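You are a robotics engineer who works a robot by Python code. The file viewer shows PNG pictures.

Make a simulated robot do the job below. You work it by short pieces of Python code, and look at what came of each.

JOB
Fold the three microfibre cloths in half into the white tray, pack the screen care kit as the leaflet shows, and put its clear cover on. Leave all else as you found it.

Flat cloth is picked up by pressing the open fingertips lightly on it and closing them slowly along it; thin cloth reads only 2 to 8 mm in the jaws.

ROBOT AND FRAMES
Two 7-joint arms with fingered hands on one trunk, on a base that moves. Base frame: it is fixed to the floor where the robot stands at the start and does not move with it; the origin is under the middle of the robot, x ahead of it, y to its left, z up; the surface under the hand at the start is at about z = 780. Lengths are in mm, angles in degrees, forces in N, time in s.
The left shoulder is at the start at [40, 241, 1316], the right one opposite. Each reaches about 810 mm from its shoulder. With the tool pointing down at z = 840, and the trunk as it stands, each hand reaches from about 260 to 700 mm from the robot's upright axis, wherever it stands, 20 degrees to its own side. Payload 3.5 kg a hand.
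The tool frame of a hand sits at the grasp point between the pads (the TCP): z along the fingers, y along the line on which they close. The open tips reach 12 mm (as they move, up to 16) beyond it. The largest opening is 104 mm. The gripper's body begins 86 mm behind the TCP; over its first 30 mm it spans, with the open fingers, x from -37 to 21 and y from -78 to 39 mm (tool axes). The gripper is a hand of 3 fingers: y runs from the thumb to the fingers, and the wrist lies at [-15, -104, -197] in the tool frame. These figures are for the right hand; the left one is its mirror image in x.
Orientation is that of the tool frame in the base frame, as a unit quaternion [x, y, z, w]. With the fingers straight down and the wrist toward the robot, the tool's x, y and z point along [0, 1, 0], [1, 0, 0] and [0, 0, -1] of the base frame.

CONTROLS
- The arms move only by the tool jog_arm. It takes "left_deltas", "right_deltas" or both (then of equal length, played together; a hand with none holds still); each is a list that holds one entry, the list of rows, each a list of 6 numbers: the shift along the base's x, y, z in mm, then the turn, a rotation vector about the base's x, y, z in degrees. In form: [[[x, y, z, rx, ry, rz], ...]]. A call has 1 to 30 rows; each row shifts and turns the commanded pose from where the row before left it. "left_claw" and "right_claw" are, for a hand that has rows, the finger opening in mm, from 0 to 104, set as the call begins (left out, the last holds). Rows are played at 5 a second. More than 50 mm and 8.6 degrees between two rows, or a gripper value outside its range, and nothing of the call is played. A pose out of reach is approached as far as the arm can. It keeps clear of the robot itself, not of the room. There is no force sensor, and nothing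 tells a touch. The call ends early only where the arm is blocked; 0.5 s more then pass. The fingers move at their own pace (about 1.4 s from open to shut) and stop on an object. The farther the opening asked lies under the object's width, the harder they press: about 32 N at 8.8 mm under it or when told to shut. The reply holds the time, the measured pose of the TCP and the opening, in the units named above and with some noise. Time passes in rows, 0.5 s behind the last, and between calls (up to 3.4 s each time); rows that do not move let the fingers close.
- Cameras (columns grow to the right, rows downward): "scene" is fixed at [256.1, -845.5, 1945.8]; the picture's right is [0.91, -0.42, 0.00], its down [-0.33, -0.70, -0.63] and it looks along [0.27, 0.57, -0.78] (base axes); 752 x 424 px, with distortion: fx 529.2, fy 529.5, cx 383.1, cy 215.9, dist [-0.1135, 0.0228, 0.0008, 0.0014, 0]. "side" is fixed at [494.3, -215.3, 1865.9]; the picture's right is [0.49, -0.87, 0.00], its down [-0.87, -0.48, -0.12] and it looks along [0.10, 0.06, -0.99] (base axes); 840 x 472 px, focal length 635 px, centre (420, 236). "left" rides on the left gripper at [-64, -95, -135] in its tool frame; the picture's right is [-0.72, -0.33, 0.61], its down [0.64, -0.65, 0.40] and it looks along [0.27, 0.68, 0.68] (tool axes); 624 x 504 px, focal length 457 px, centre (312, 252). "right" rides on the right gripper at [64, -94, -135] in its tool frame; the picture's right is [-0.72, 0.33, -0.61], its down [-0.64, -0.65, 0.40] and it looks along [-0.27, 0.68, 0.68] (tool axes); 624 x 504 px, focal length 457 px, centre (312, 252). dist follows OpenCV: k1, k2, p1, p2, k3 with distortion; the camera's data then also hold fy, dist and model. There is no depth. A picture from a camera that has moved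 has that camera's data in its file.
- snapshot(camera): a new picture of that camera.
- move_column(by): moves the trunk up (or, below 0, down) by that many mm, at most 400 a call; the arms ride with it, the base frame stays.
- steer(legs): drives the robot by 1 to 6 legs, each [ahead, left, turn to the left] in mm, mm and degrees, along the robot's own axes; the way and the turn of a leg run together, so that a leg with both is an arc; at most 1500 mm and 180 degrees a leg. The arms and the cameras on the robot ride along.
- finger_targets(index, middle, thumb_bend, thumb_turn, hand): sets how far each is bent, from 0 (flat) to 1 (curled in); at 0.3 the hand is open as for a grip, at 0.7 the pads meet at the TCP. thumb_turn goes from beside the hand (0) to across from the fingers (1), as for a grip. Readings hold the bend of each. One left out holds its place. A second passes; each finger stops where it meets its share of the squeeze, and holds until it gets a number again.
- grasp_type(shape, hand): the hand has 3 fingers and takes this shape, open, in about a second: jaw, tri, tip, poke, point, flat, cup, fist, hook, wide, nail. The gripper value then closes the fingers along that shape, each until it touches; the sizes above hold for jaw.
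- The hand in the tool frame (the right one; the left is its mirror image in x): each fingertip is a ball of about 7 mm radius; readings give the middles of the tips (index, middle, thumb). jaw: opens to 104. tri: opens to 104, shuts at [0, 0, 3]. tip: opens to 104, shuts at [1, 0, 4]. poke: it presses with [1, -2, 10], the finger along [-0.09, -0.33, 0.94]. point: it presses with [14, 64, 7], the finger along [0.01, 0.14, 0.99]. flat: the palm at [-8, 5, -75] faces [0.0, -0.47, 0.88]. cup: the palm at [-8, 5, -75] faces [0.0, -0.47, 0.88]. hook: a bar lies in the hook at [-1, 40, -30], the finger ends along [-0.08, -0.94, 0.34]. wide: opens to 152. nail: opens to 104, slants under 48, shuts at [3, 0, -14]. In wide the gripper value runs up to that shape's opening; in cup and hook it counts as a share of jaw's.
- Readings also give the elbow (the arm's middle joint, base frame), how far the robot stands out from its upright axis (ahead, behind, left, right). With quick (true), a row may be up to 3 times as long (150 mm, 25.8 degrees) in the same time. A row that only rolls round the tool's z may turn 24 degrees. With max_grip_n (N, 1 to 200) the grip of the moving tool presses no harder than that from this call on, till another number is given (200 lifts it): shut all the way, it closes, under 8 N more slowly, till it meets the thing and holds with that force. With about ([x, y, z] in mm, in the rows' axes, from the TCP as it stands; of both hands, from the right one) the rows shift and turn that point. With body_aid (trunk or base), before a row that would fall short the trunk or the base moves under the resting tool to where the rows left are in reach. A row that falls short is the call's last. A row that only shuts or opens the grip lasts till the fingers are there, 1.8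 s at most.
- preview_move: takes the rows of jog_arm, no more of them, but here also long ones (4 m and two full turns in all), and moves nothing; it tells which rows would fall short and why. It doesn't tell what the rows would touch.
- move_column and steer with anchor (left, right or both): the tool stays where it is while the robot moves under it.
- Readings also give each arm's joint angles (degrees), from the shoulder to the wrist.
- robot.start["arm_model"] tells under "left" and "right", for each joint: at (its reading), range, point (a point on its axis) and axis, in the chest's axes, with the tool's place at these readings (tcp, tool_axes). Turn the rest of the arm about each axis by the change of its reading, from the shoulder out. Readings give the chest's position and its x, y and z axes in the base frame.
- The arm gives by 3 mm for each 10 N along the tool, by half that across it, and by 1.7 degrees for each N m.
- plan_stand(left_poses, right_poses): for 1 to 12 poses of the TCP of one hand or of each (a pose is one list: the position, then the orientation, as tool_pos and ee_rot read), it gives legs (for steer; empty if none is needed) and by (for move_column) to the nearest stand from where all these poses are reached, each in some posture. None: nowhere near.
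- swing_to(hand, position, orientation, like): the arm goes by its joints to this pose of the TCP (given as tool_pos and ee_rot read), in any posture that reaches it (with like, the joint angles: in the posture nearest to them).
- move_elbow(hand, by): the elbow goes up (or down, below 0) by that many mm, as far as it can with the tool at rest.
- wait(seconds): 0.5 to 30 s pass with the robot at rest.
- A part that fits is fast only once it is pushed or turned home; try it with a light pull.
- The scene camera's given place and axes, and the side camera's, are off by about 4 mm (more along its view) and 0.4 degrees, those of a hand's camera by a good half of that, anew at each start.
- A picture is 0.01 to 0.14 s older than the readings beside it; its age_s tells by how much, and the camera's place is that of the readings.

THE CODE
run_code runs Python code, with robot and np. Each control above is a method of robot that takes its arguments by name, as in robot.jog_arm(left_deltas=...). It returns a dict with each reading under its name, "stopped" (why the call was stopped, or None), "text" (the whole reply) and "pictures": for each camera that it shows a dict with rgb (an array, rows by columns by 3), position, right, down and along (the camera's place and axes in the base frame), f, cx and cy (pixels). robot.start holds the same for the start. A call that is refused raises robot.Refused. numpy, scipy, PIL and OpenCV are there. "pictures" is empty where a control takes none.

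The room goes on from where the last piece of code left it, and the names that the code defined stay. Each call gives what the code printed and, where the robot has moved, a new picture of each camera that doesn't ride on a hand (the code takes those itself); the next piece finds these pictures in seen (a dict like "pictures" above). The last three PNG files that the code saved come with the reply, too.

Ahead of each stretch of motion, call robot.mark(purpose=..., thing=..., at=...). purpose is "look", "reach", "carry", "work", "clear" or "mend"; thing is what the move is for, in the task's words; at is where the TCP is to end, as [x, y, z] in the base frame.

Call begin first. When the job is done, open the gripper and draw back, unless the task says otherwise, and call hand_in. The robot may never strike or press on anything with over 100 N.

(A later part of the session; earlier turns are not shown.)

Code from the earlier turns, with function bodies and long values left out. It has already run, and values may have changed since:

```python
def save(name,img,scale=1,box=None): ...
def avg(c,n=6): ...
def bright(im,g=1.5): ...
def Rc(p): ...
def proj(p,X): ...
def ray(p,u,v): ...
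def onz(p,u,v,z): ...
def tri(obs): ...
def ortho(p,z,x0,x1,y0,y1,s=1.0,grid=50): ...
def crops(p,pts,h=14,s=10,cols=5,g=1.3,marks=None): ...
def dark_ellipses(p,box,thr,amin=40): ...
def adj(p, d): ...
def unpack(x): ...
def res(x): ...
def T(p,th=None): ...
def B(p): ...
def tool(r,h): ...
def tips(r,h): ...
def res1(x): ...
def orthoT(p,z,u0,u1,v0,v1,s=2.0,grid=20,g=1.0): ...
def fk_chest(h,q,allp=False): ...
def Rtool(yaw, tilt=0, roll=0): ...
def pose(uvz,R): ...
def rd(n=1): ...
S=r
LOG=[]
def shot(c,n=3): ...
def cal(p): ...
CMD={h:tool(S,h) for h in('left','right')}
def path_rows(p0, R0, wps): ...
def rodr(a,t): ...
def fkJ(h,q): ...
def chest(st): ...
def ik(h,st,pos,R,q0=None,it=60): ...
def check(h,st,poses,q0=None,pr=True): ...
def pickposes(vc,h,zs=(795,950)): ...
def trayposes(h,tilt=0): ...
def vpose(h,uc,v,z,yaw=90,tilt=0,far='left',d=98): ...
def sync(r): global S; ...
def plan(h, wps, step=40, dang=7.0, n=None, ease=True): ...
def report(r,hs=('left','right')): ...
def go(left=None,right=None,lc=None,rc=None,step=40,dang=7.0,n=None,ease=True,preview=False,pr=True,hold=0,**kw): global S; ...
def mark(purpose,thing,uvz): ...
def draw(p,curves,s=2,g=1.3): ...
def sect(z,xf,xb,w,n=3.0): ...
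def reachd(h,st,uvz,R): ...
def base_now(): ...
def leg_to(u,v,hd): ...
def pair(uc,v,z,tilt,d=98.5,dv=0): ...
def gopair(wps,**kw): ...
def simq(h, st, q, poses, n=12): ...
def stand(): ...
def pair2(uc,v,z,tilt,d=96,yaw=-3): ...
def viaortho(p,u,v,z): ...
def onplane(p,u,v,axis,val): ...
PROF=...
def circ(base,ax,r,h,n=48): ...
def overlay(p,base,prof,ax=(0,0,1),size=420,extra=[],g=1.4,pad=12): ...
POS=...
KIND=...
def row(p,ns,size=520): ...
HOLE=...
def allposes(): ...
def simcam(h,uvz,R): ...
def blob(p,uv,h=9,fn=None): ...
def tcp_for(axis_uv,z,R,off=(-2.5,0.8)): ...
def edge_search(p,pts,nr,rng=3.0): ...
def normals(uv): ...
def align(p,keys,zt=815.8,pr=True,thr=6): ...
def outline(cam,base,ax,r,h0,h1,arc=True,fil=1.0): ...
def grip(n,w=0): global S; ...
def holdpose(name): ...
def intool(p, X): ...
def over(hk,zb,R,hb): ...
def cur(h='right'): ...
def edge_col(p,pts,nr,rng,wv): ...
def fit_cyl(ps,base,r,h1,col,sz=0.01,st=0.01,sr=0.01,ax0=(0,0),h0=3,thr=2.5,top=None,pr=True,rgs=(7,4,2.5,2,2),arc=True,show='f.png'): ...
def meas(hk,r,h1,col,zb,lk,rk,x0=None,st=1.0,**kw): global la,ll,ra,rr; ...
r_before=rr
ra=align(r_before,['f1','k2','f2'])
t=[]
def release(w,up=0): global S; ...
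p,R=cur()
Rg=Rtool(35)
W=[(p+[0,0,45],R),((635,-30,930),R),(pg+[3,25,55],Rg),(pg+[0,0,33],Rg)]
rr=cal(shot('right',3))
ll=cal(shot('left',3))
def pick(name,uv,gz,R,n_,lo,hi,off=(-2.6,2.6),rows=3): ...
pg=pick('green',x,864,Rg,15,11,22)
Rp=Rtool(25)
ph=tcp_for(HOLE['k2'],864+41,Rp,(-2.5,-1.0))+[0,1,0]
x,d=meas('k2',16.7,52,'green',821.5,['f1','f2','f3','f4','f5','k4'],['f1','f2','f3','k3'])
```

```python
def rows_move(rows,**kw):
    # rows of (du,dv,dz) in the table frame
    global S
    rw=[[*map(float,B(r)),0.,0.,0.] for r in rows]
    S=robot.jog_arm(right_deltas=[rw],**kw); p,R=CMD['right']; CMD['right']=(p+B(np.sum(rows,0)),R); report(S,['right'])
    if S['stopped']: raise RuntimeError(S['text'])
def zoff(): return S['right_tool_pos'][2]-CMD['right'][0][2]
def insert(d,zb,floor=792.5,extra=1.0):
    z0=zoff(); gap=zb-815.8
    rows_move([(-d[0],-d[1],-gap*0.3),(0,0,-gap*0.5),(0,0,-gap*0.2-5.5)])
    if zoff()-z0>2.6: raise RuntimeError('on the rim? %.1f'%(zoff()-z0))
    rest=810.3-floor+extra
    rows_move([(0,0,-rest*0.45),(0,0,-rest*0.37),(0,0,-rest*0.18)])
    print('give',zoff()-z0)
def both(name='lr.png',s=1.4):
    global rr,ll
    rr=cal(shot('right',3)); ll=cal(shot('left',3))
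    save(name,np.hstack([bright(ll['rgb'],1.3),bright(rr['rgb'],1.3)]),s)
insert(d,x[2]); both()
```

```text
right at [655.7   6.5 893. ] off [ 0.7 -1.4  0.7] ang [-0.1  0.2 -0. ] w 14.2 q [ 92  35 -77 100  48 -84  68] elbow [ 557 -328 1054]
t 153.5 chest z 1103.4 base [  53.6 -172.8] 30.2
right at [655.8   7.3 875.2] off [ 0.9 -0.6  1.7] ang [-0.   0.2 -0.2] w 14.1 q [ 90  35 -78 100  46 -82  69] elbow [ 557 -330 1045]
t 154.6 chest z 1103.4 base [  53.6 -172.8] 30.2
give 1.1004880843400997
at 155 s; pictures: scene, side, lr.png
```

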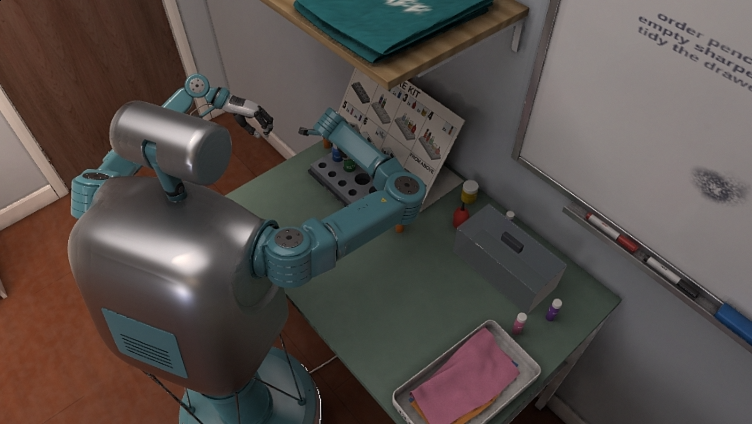

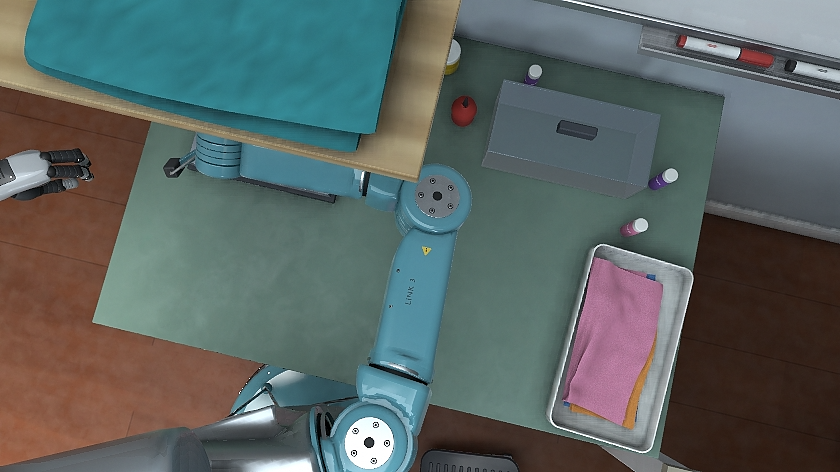

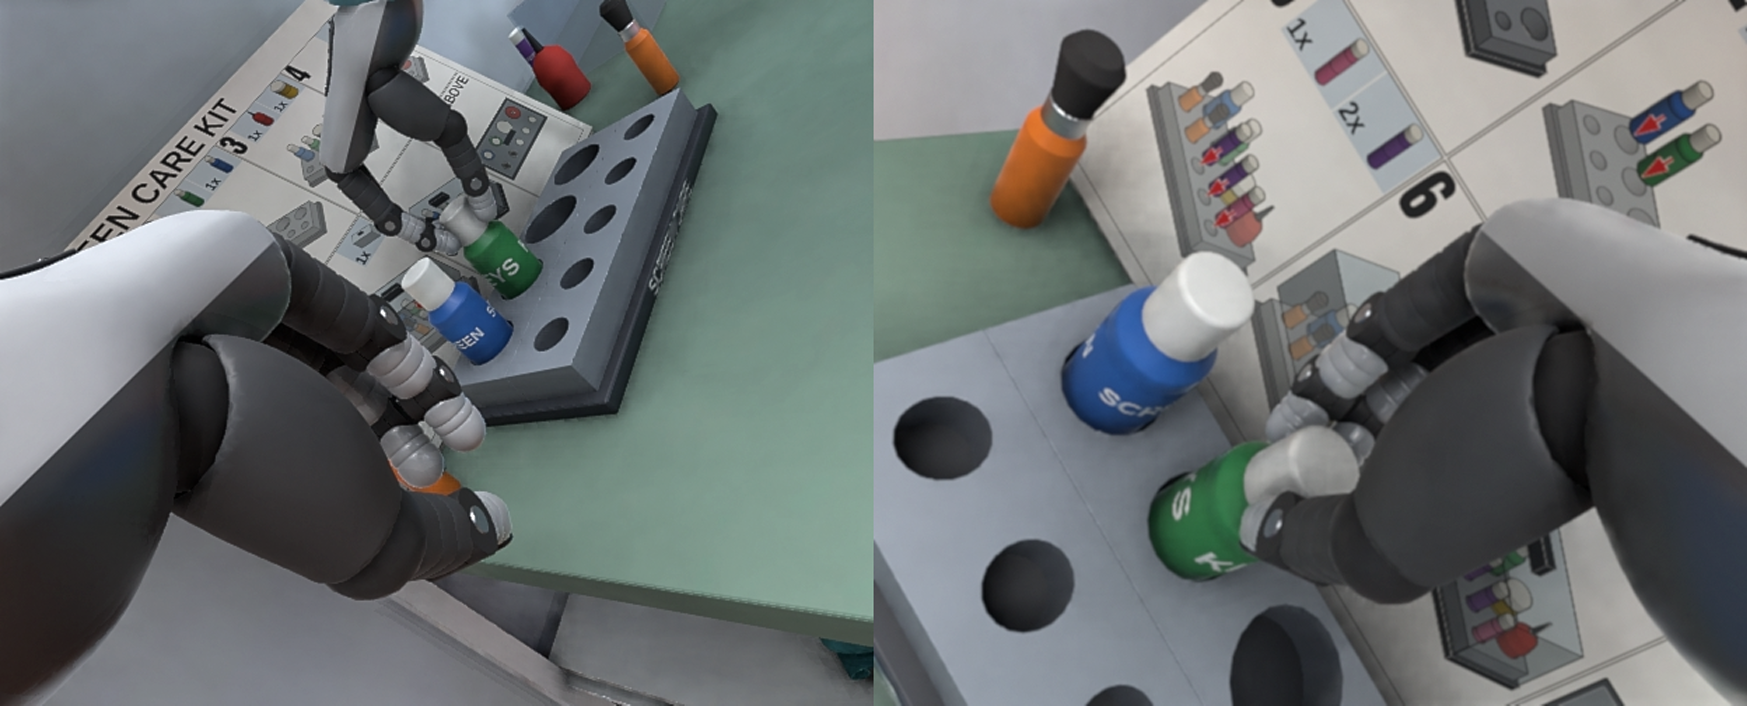

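```python
def stillthere(names):
    sc=cal(shot('scene',2)); sd=cal(shot('side',2))
    save('st.png',np.vstack([np.hstack([overlay(p,POS[k],PROF[KIND[k]],size=220,pad=20) for k in names]) for p in(sc,sd)]))
sd=cal(shot('side',2)); u,v=np.round(proj(sd,B([*POS['blower'][:2],815]))[0]).astype(int); print(sd['rgb'][v,u]); assert sd['rgb'][v,u,0]>1.6*sd['rgb'][v,u,1]
p,R=cur()
mark('clear','green bottle',p+[0,0,50])
Rg=Rtool(0); pg=tcp_for(POS['blower'],827,Rg,(-2.6,2))
W=[(p+[0,0,42],R),((665,-110,930),Rtool(20)),((705,-275,928),Rtool(6)),(pg+[-3,2,80],Rg),(pg+[0,0,42],Rg)]
go(right=W,preview=True)
release(40)
mark('reach','blower',pg)
go(right=W,rc=62)
both()
x=fit_cyl([rr],POS['blower'],19.5,22,'red',sr=2)
```

```text
[118  45  44]
13 rows every row is in reach
right fingertips at the last pose, as now bent (base frame): [[847.0, -104.0, 865.0], [851.0, -122.0, 865.0], [819.0, -119.0, 866.0]]
Traceback (most recent call last):
  File "code90", line 12, in <module>
    go(right=W,rc=62)
    ~~^^^^^^^^^^^^^^^
  File "code13", line 36, in go
    r=robot.jog_arm(**a,**kw); S=r
Refused: row 4 steps farther than a row can; nothing moved
at 156 s; pictures: scene, side
```

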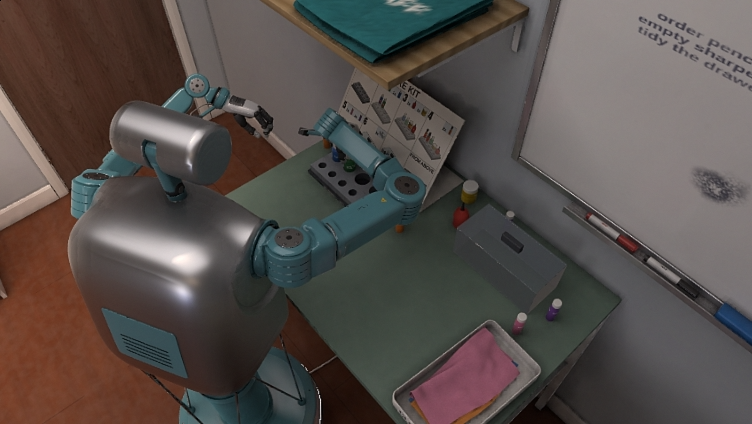

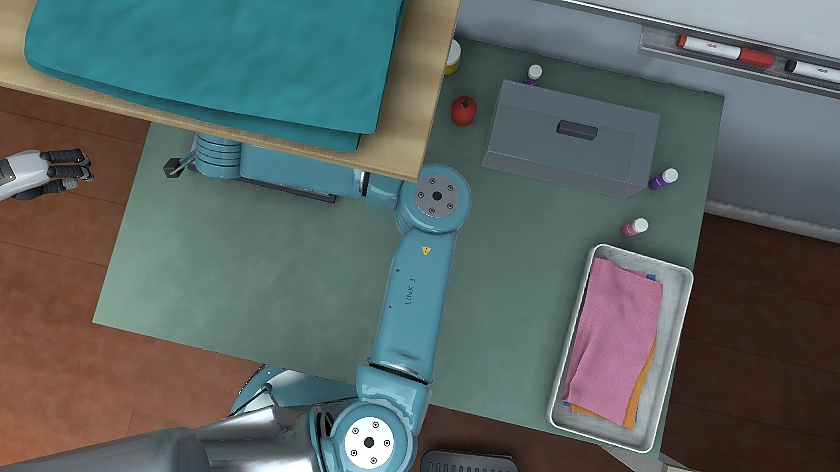

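```python
_plan=plan
def plan(h,wps,step=40,dang=7.0,n=None,ease=True):
    rows,need=_plan(h,wps,step,dang,n,ease)
    if n is None:
        while True:
            a=np.array(rows)
            if np.linalg.norm(a[:,:3],axis=1).max()<49 and np.linalg.norm(a[:,3:],axis=1).max()<8.5: break
            need+=1; rows,_=_plan(h,wps,step,dang,need,ease)
    return rows,need
mark('reach','blower',pg)
go(right=W,rc=62)
both()
x=fit_cyl([rr],POS['blower'],19.5,22,'red',sr=2)
```

```text
right at [ 770.1 -339.9  871.1] off [-1.1 -1.3  2.1] ang [-0.  -0.2  0.3] w 60.7 q [ 81  82 -72 102  56 -65  57] elbow [ 464 -550 1083]
t 159.8 chest z 1102.9 base [  53.6 -172.8] 30.2
fit [ 774.9 -340.6  780.5    0.     0.    19.7] n 54 med 0.14
at 160 s; pictures: scene, side, lr.png, f.png
```

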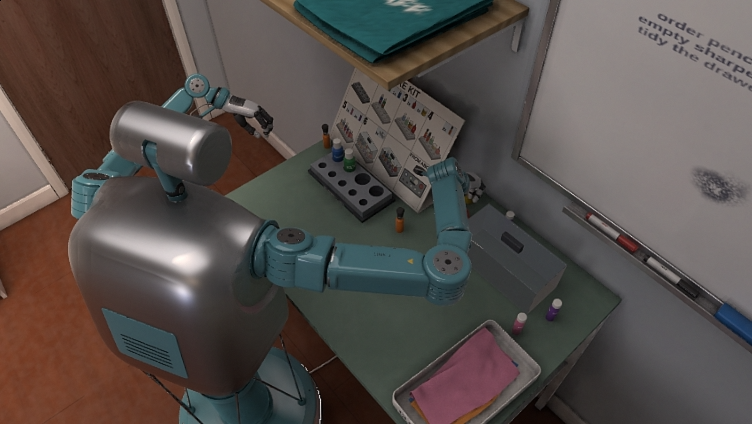

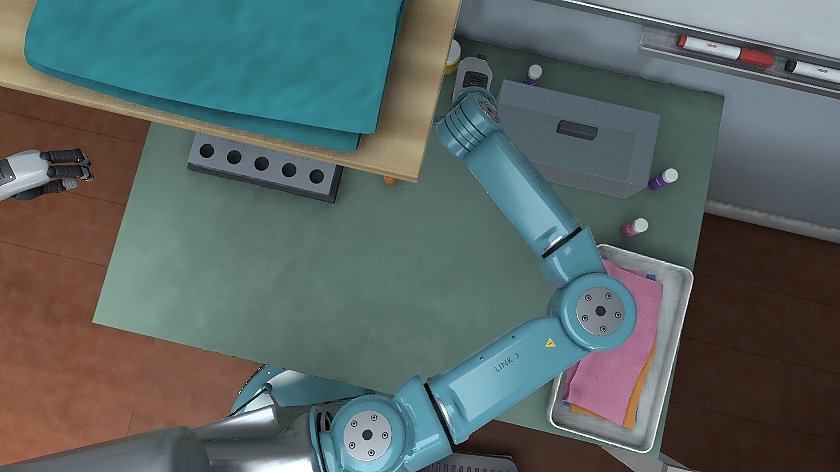

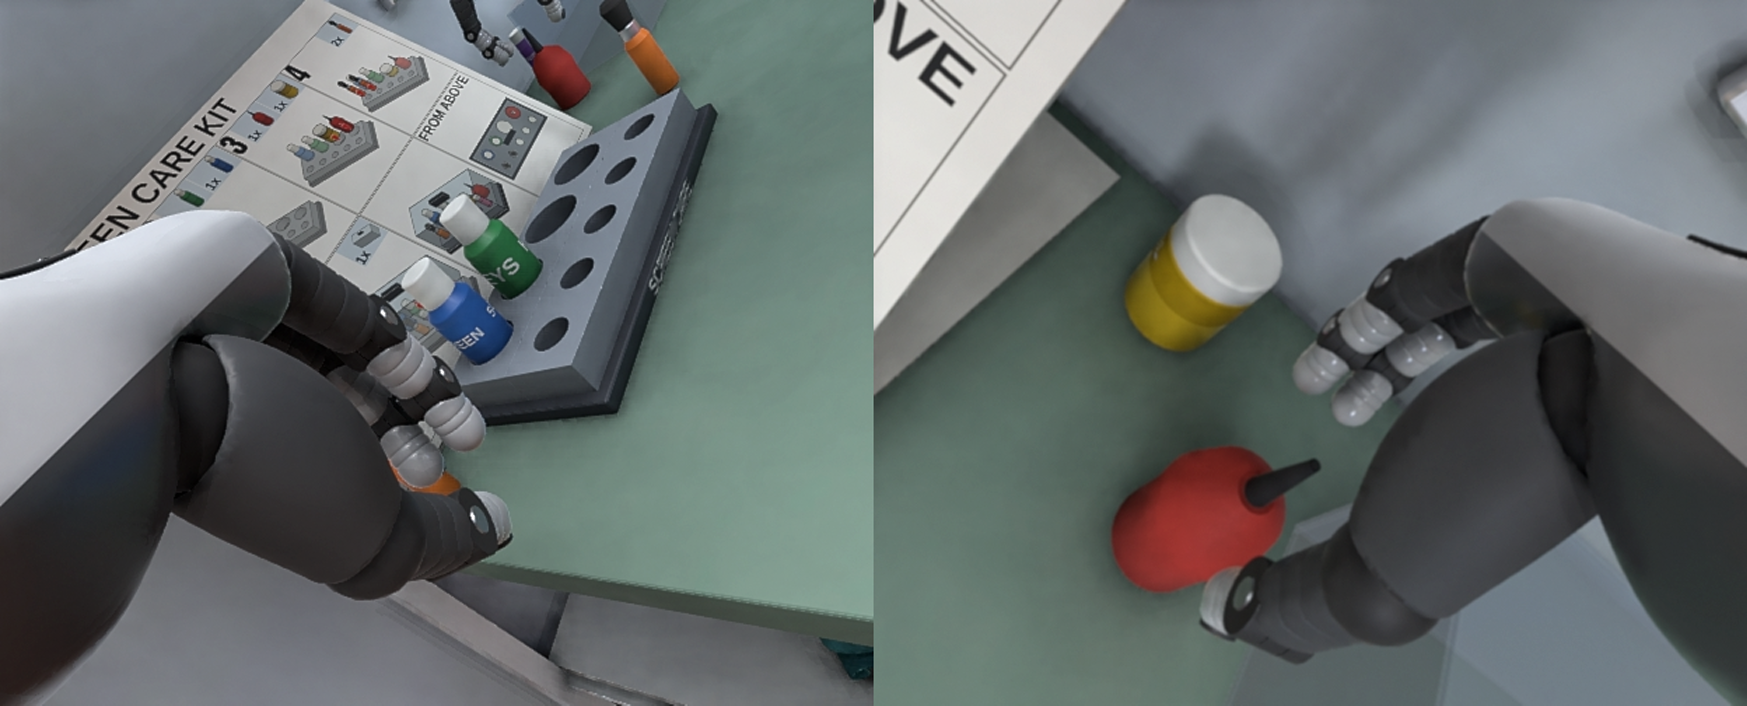

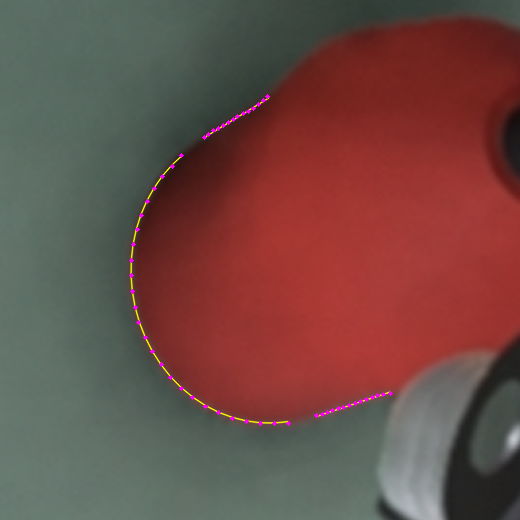

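```python
xbl=x.copy()
xj=fit_cyl([rr],POS['jar'],21.5,35,'yellow',sr=2,show='g.png')
la=align(ll,['f1','f2','f3','f4','f5','k4'])
pr_=[(19.5,0),(19.7,26),(22,36),(22,46),(13,62),(4.5,66),(2,95)]
save('o.png',np.hstack([overlay(rr,xbl[:3],pr_,size=600),overlay(la,xbl[:3],pr_,size=600),overlay(rr,xj[:3],[(21.5,0),(21.5,44),(22,58)],size=600)]))
```

```text
fit [ 862.9 -291.1  780.5   -0.     0.    21.7] n 54 med 0.12
left align [ 0.4 -0.   0.   0.1  0.1 -0.1] n 246 med 0.08
at 160 s; pictures: g.png, o.png
```

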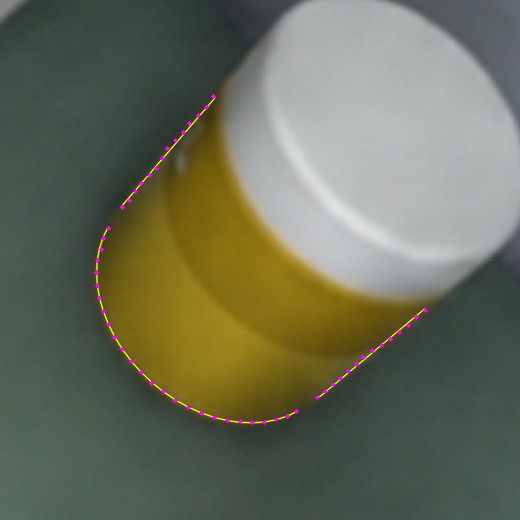

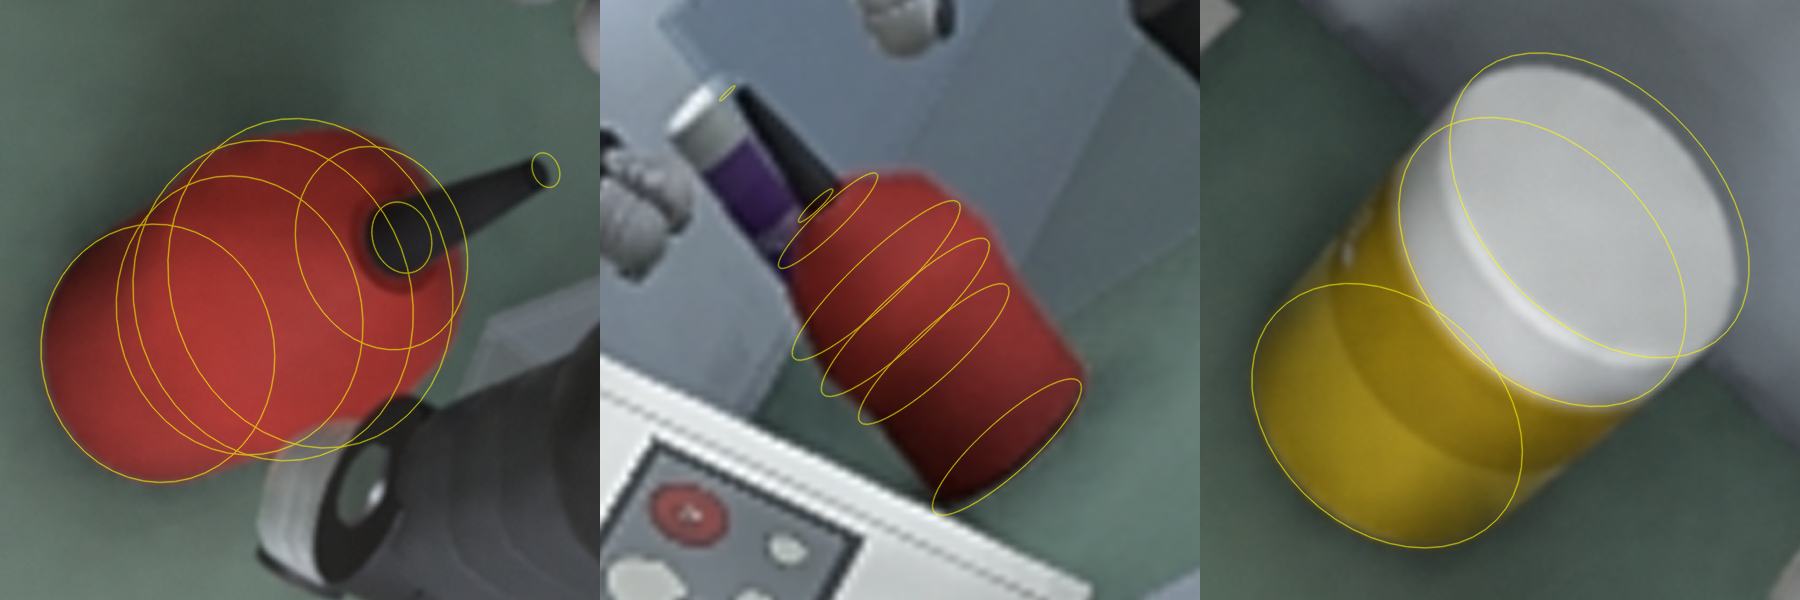

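```python
POS['jar']=[*xj[:2],780.5]
pg=pick('blower',xbl,821,Rg,15,30,46,rows=4)
Rp=Rtool(10); ph=tcp_for(HOLE['k4'],821+41,Rp,(-2.5,0.5))+[0,1,0]
mark('carry','blower',ph-[0,0,28])
go(right=[(pg+[0,0,45],Rg),((735,-300,918),Rg),((682,-205,920),Rtool(6)),(ph+[2,-14,28],Rp),(ph,Rp)],step=40)
x,d=meas('k4',19.7,24,'red',821.5,['f1','f2','f3','f4','f5'],['f3','f4','f5','k3'])
```

```text
right at [ 773.7 -338.1  822.6] off [ 0.6 -1.1  1.6] ang [-0.  -0.2  0.1] w 60.7 q [ 76  80 -74 100  51 -59  62] elbow [ 471 -544 1067]
t 160.9 chest z 1102.9 base [  53.6 -172.8] 30.2
grip 36.1 [[6.1, 21.5, 4.2], [-11.6, 25.2, 4.3], [0.7, -29.2, 3.3]] None
right at [ 657.4 -113.9  861.7] off [ 0.8  0.2 -0.3] ang [-0.2  0.1 -0.3] w 34.1 q [ 86  53 -77 117  44 -89  82] elbow [ 540 -424 1044]
t 165.1 chest z 1103.4 base [  53.6 -172.8] 30.2
fit [ 656.9 -117.9  821.1   -0.2   -0.7   19.4] n 91 med 0.19
offset [-0.6 -0.4]
at 165 s; pictures: scene, side, f.png
```

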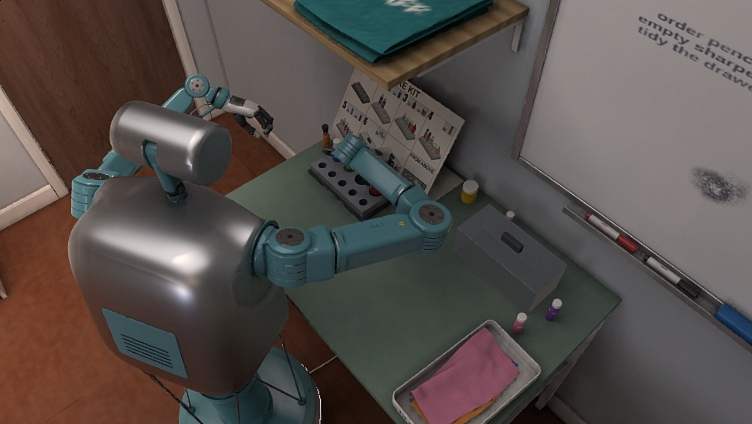

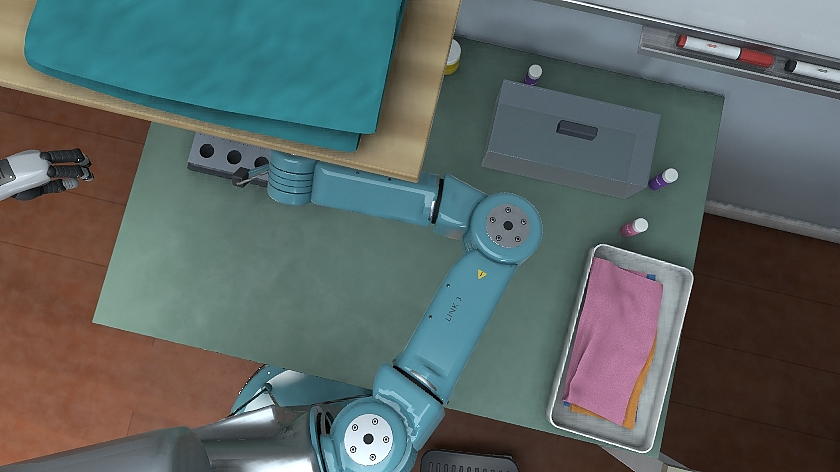

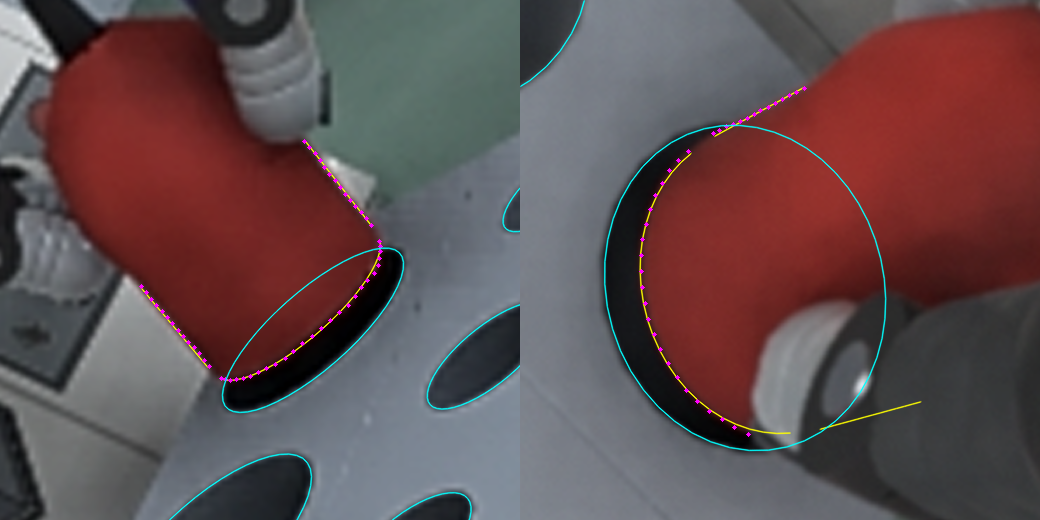

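```python
insert(d,x[2]); both()
pj=[q for q in LOG if q['cam']=='right'][-3]
print(T(pj['position']))
save('o.png',orthoT(cal(pj),780.5,800,960,-400,-200,s=4,grid=20,g=1.5))
```

```text
right at [ 658.5 -112.8  850.5] off [ 1.4  1.  -0.7] ang [-0.1  0.1 -0.2] w 34.2 q [ 85  53 -78 116  43 -87  82] elbow [ 540 -427 1039]
t 166.1 chest z 1103.4 base [  53.6 -172.8] 30.2
right at [ 656.8 -114.3  834.7] off [-0.3 -0.5  2.3] ang [ 0.2  0.2 -0. ] w 34.3 q [ 83  53 -78 116  40 -86  83] elbow [ 537 -426 1035]
t 167.1 chest z 1102.7 base [  53.6 -172.8] 30.2
give 2.5655021267148186
[ 675.6 -275.3 1005.8]
at 167 s; pictures: scene, side, lr.png, o.png
```

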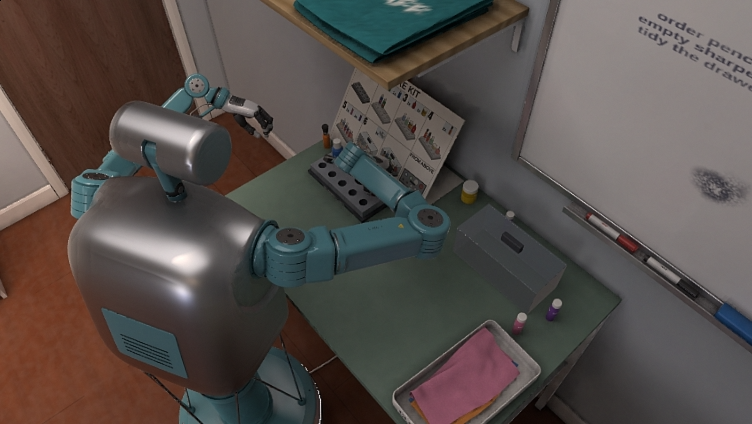

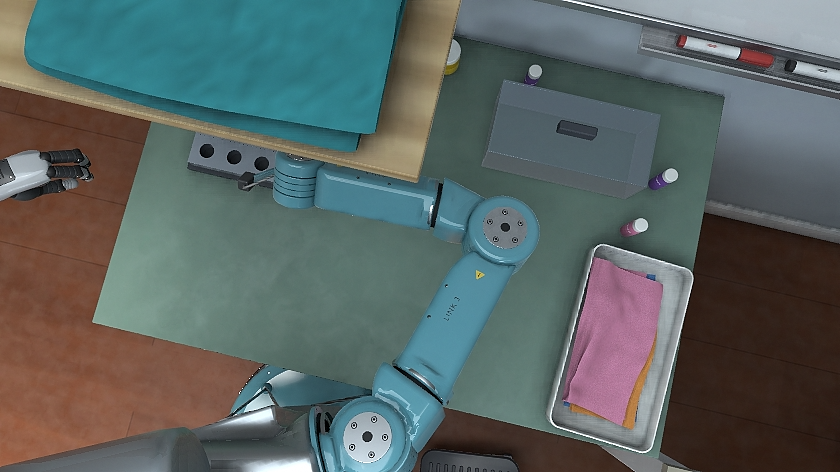

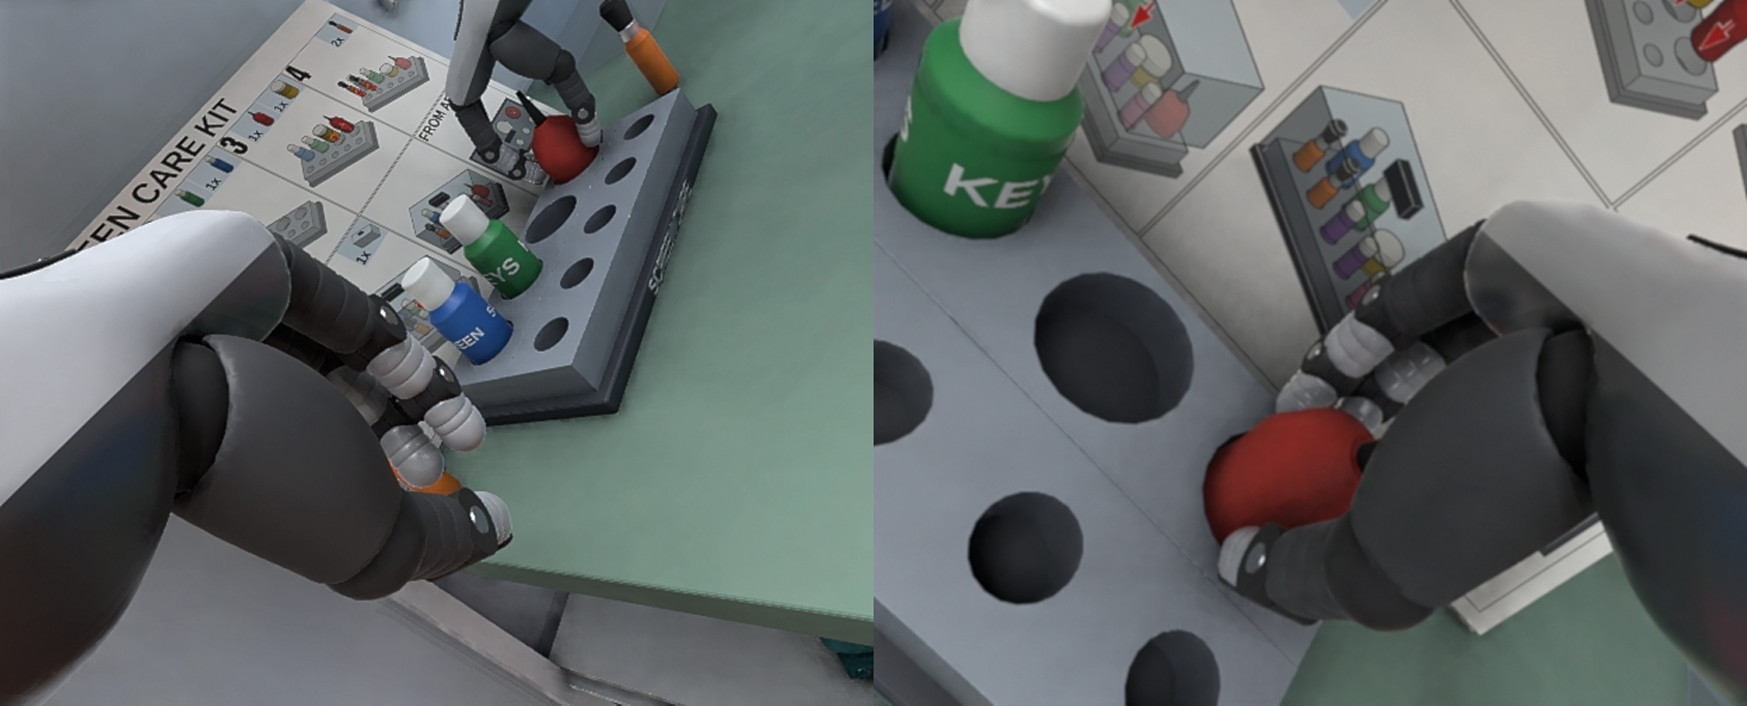

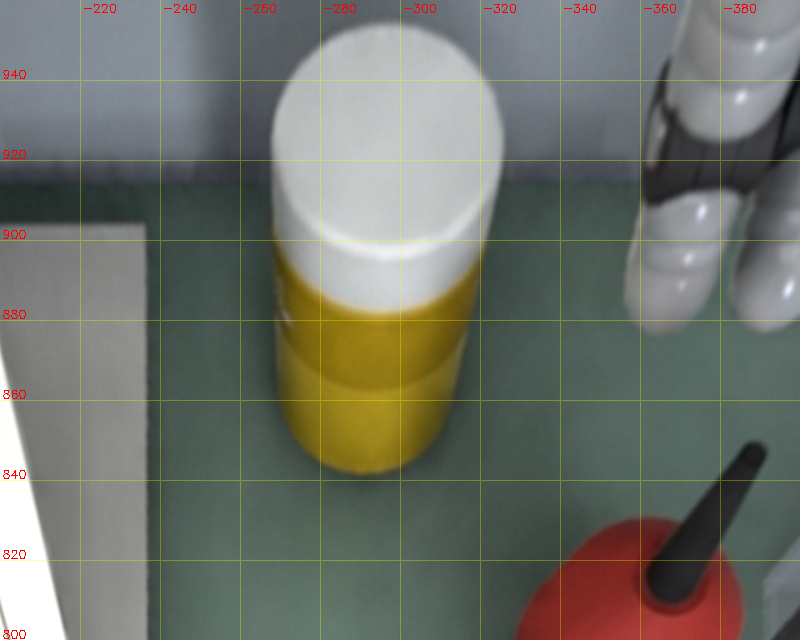

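```python
p,R=cur()
mark('clear','blower',p+[0,0,85])
Rg=Rtool(52); pg=tcp_for(POS['jar'],832,Rg,(-2.6,2.6))
W=[(p+[0,0,72],R),((682,-215,932),Rtool(16)),((765,-318,922),Rtool(36)),(pg+[-12,-6,62],Rg),(pg+[0,0,28],Rg)]
go(right=W,preview=True)
release(56)
mark('reach','jar',pg)
go(right=W)
both()
x=fit_cyl([rr],POS['jar'],21.6,30,'yellow',sr=1)
```

```text
13 rows every row is in reach
right fingertips at the last pose, as now bent (base frame): [[910.0, -21.0, 856.0], [926.0, -26.0, 856.0], [896.0, -69.0, 857.0]]
right at [ 859.2 -292.   861.1] off [-0.  -0.5  1.1] ang [-0.1  0.3 -0.1] w 56.3 q [ 88  58 -68  47 100 -61 -39] elbow [ 534 -446 1059]
t 171.6 chest z 1102.3 base [  53.6 -172.8] 30.2
fit [ 861.9 -290.1  780.5   -0.     0.    21.8] n 50 med 0.16
at 172 s; pictures: scene, side, lr.png, f.png
```

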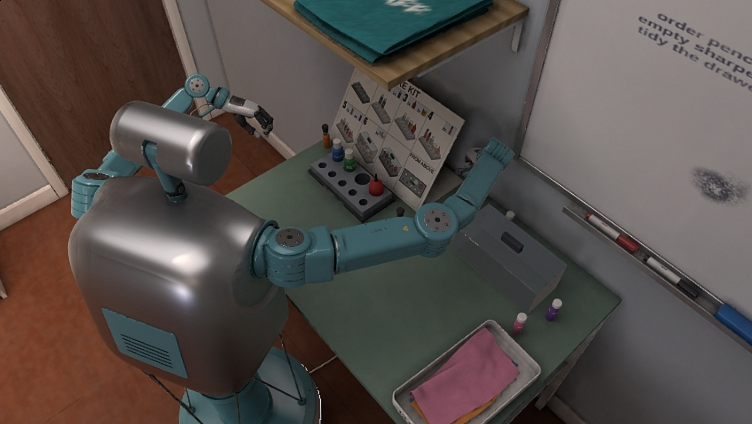

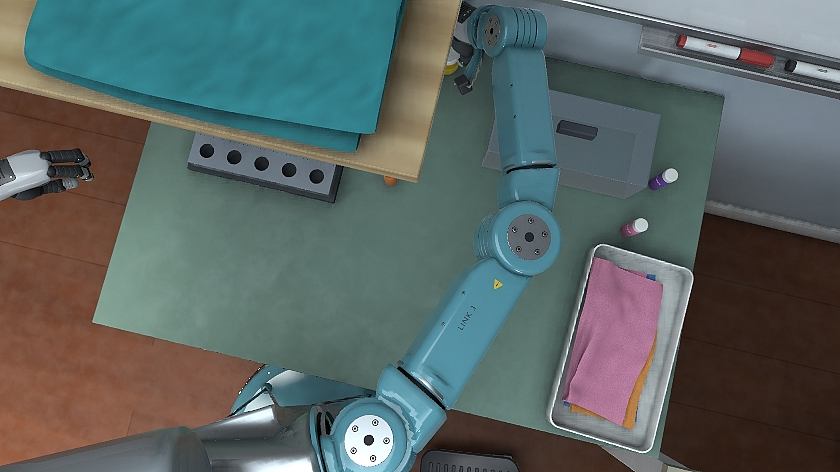

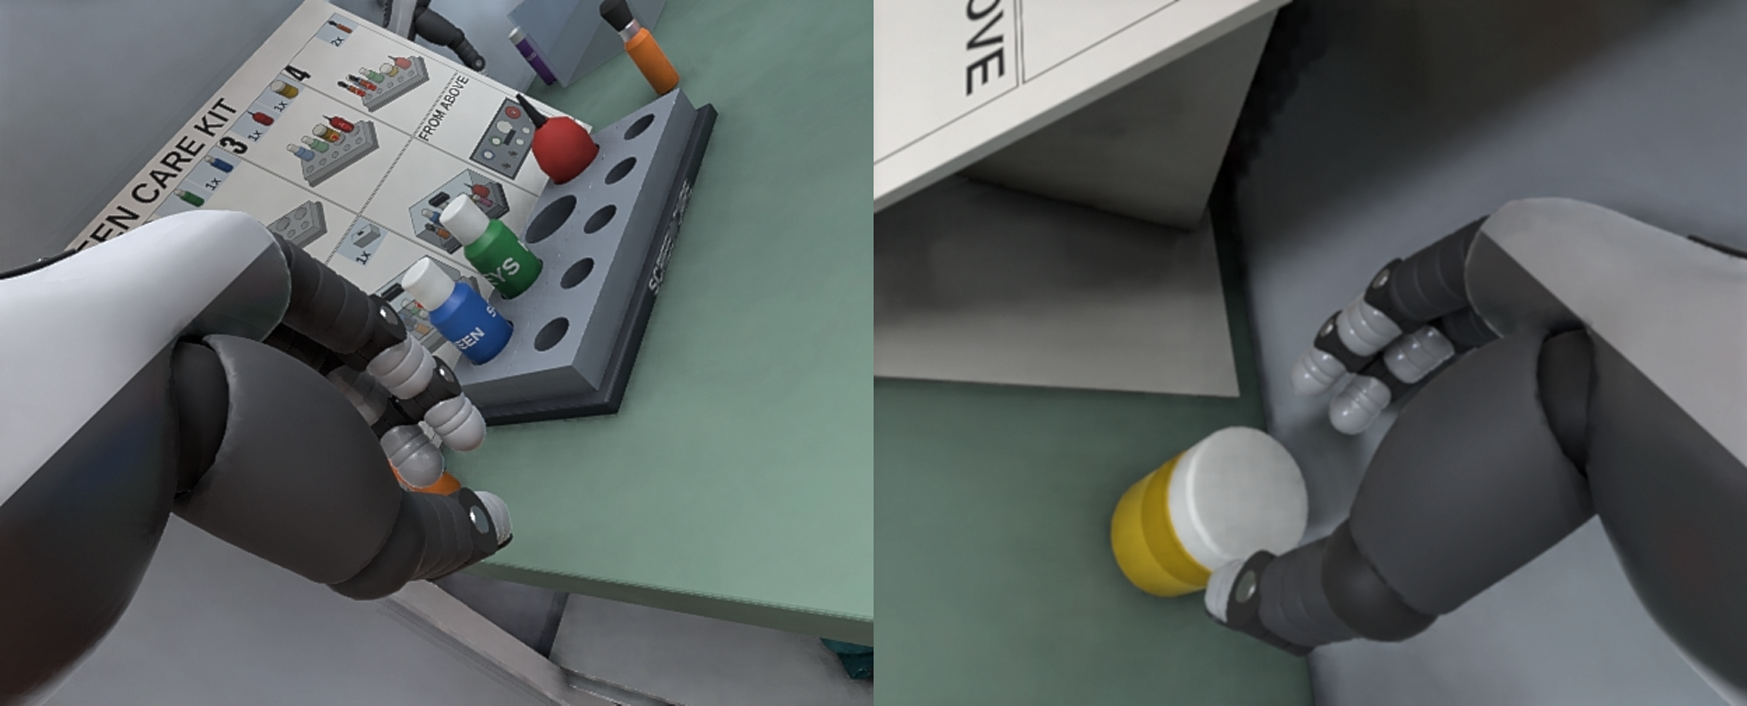

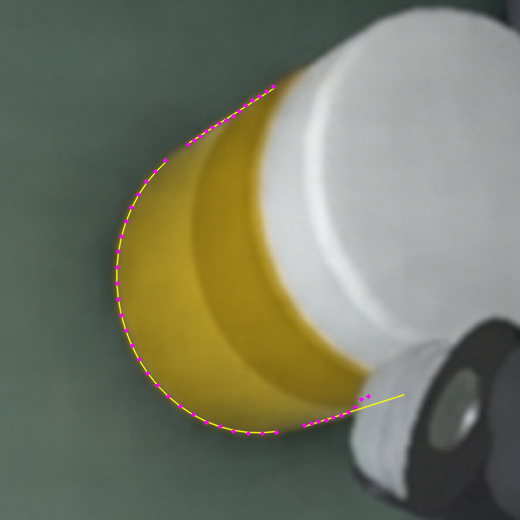

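```python
pg=pick('jar',x,830,Rg,15,30,46,rows=3)
Rp=Rtool(6); ph=tcp_for(HOLE['k3'],831+41,Rp,(-2.5,0.5))+[0,1,0]
mark('carry','jar',ph-[0,0,28])
go(right=[(pg+[-2,-1,40],Rg),((832,-312,912),Rtool(48)),((760,-318,942),Rtool(33)),((684,-215,955),Rtool(15)),(ph+[1,-25,72],Rp),(ph+[0,0,30],Rp),(ph,Rp)],step=40)
x,d=meas('k3',21.7,30,'yellow',821.5,['f1','f2','f3','f4','f5'],['f2','f3','f4'])
```

```text
right at [ 859.2 -289.9  829.6] off [ 0.8  0.2 -0.4] ang [ 0.1  0.4 -0.1] w 56.3 q [ 84  56 -67  46 101 -58 -41] elbow [ 535 -441 1047]
t 172.7 chest z 1102.3 base [  53.6 -172.8] 30.2
grip 37.1 [[5.7, 23.8, 4.4], [-11.3, 25.1, 3.8], [0.0, -28.1, 2.9]] None
right at [659.2 -51.8 870.7] off [ 2.4  0.5 -1.3] ang [ 0.2 -0.1  0.2] w 35.5 q [ 90  41 -79 107  44 -94  87] elbow [ 555 -359 1048]
t 177.5 chest z 1102.8 base [  53.6 -172.8] 30.2
fit [659.  -54.2 821.8  -0.1   0.4  21.7] n 94 med 0.26
offset [1.5 1.5]
at 177 s; pictures: scene, side, f.png
```

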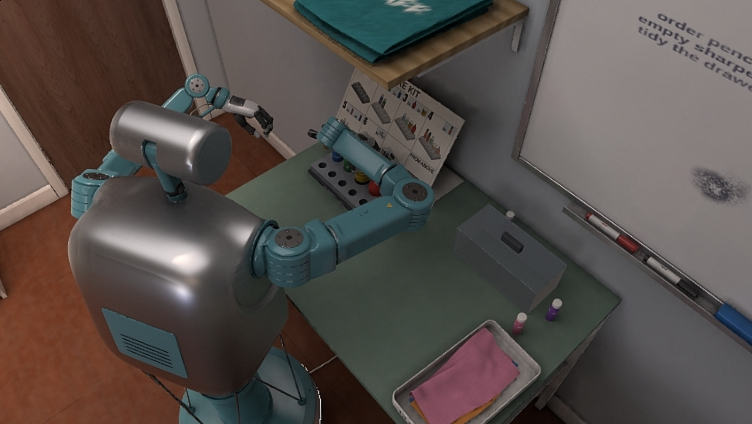

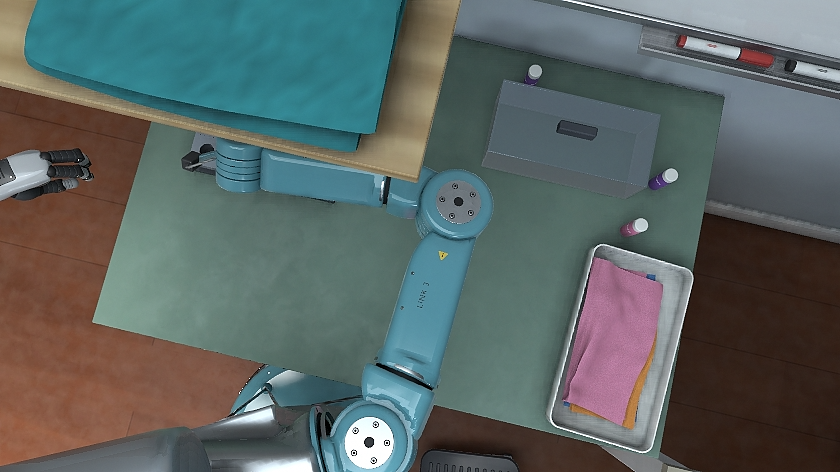

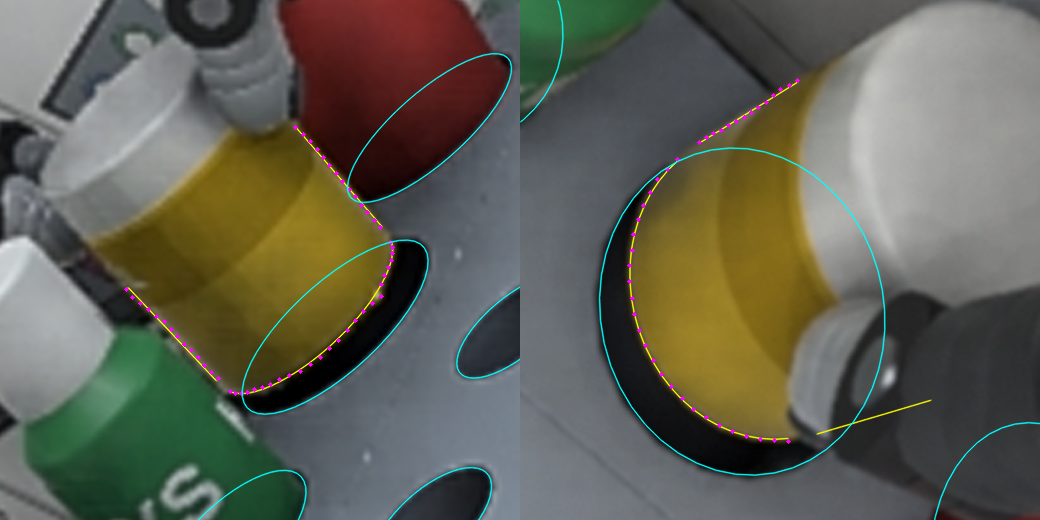

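```python
insert(d*1.1,x[2]); both()
```

```text
right at [657.3 -53.6 859.6] off [ 2.2  0.3 -0.9] ang [ 0.2 -0.1  0.2] w 35.5 q [ 89  41 -80 108  43 -93  88] elbow [ 552 -362 1042]
t 178.6 chest z 1102.8 base [  53.6 -172.8] 30.2
right at [655.  -53.6 842.5] off [-0.1  0.3  0.8] ang [ 0.2 -0.1  0.2] w 35.5 q [ 88  41 -82 107  41 -91  89] elbow [ 551 -360 1036]
t 179.5 chest z 1102.4 base [  53.6 -172.8] 30.2
give 2.1071978239812097
at 179 s; pictures: scene, side, lr.png
```

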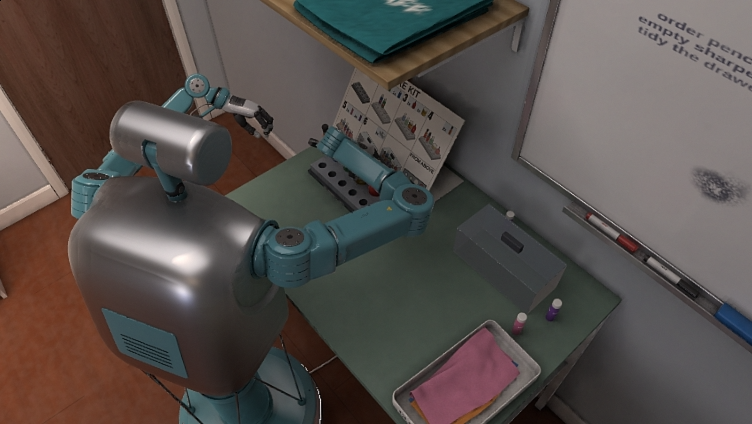

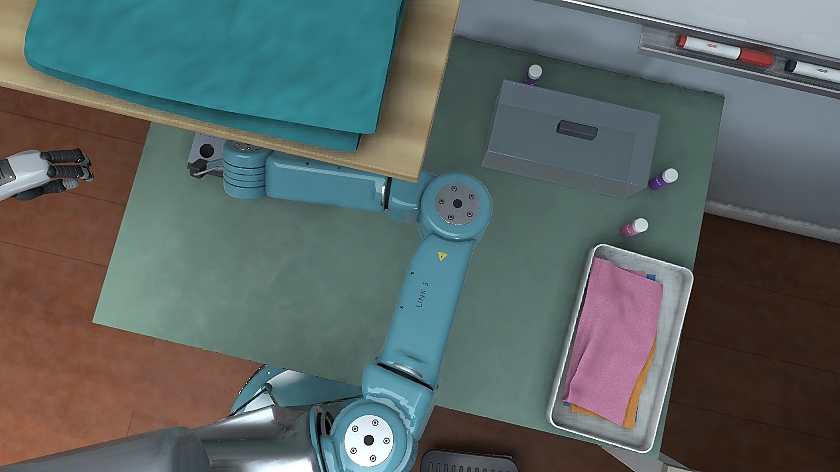

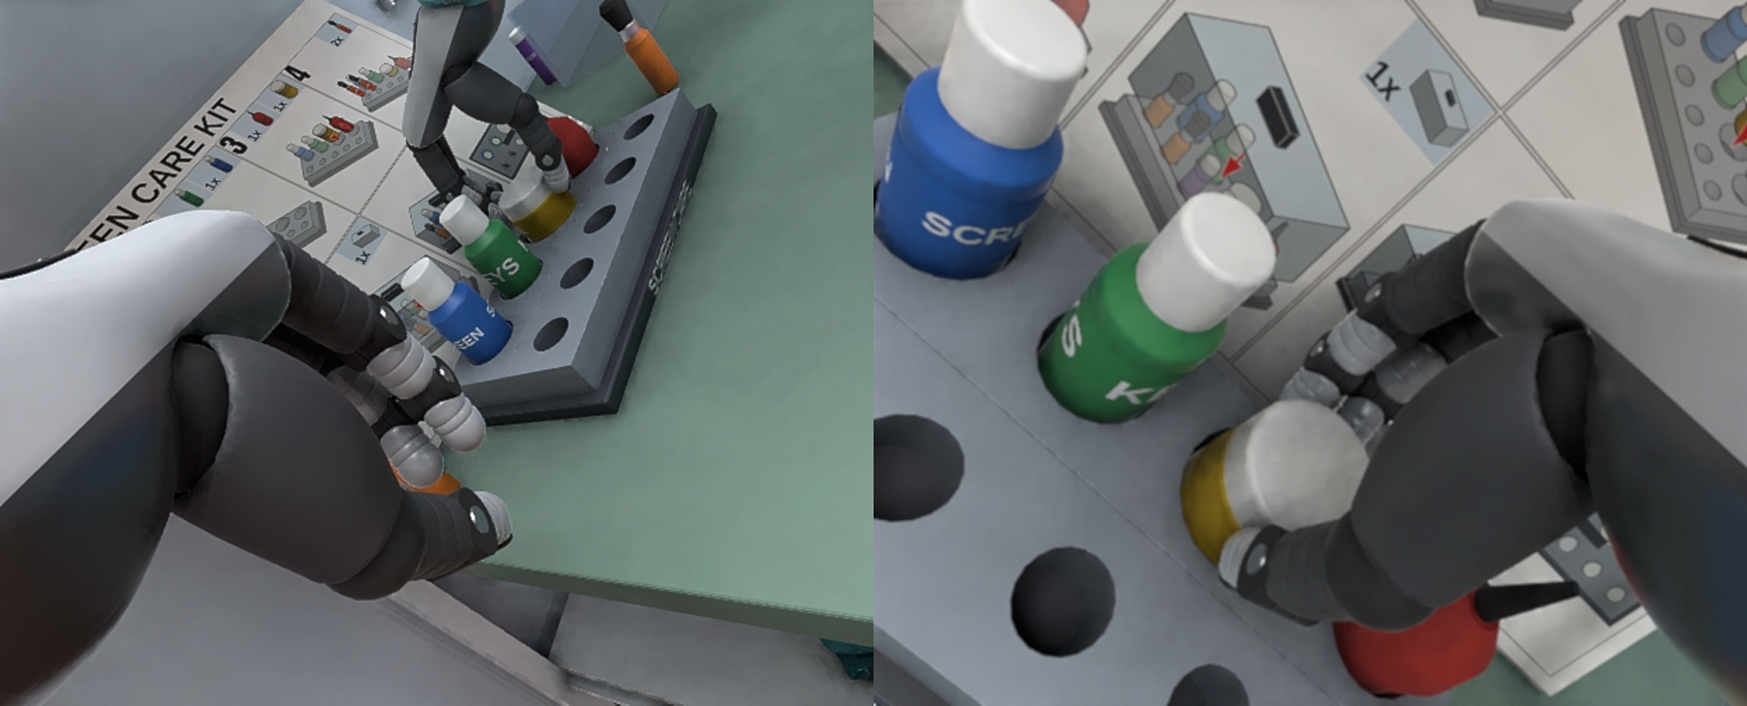

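```python
p,R=cur()
mark('clear','jar',p+[0,0,75])
Rg=Rtool(35); pg=tcp_for(POS['br1'],861,Rg,(-2.6,2.6))
W=[(p+[0,0,66],R),((645,-125,925),Rtool(16)),(pg+[2,22,52],Rtool(33)),(pg+[0,0,30],Rg)]
go(right=W,preview=True)
release(53)
mark('reach','brush',pg)
go(right=W)
both()
x=fit_cyl([rr],POS['br1'],10.6,44,'orange',sr=1)
save('o.png',overlay(rr,x[:3],PROF['brush'],size=600,g=2))
```

```text
9 rows every row is in reach
right fingertips at the last pose, as now bent (base frame): [[683.0, -41.0, 887.0], [696.0, -51.0, 887.0], [655.0, -85.0, 888.0]]
right at [ 629.4 -244.1  888.8] off [ 1.2  1.6 -2.2] ang [ 0.1  0.2 -0.2] w 51.6 q [ 85  89 -74 130  64 -60  44] elbow [ 439 -572 1095]
t 183.0 chest z 1102.3 base [  53.6 -172.8] 30.2
fit [ 631.9 -244.9  780.5    0.    -0.    10.7] n 54 med 0.07
at 183 s; pictures: scene, side, lr.png, f.png, o.png
```

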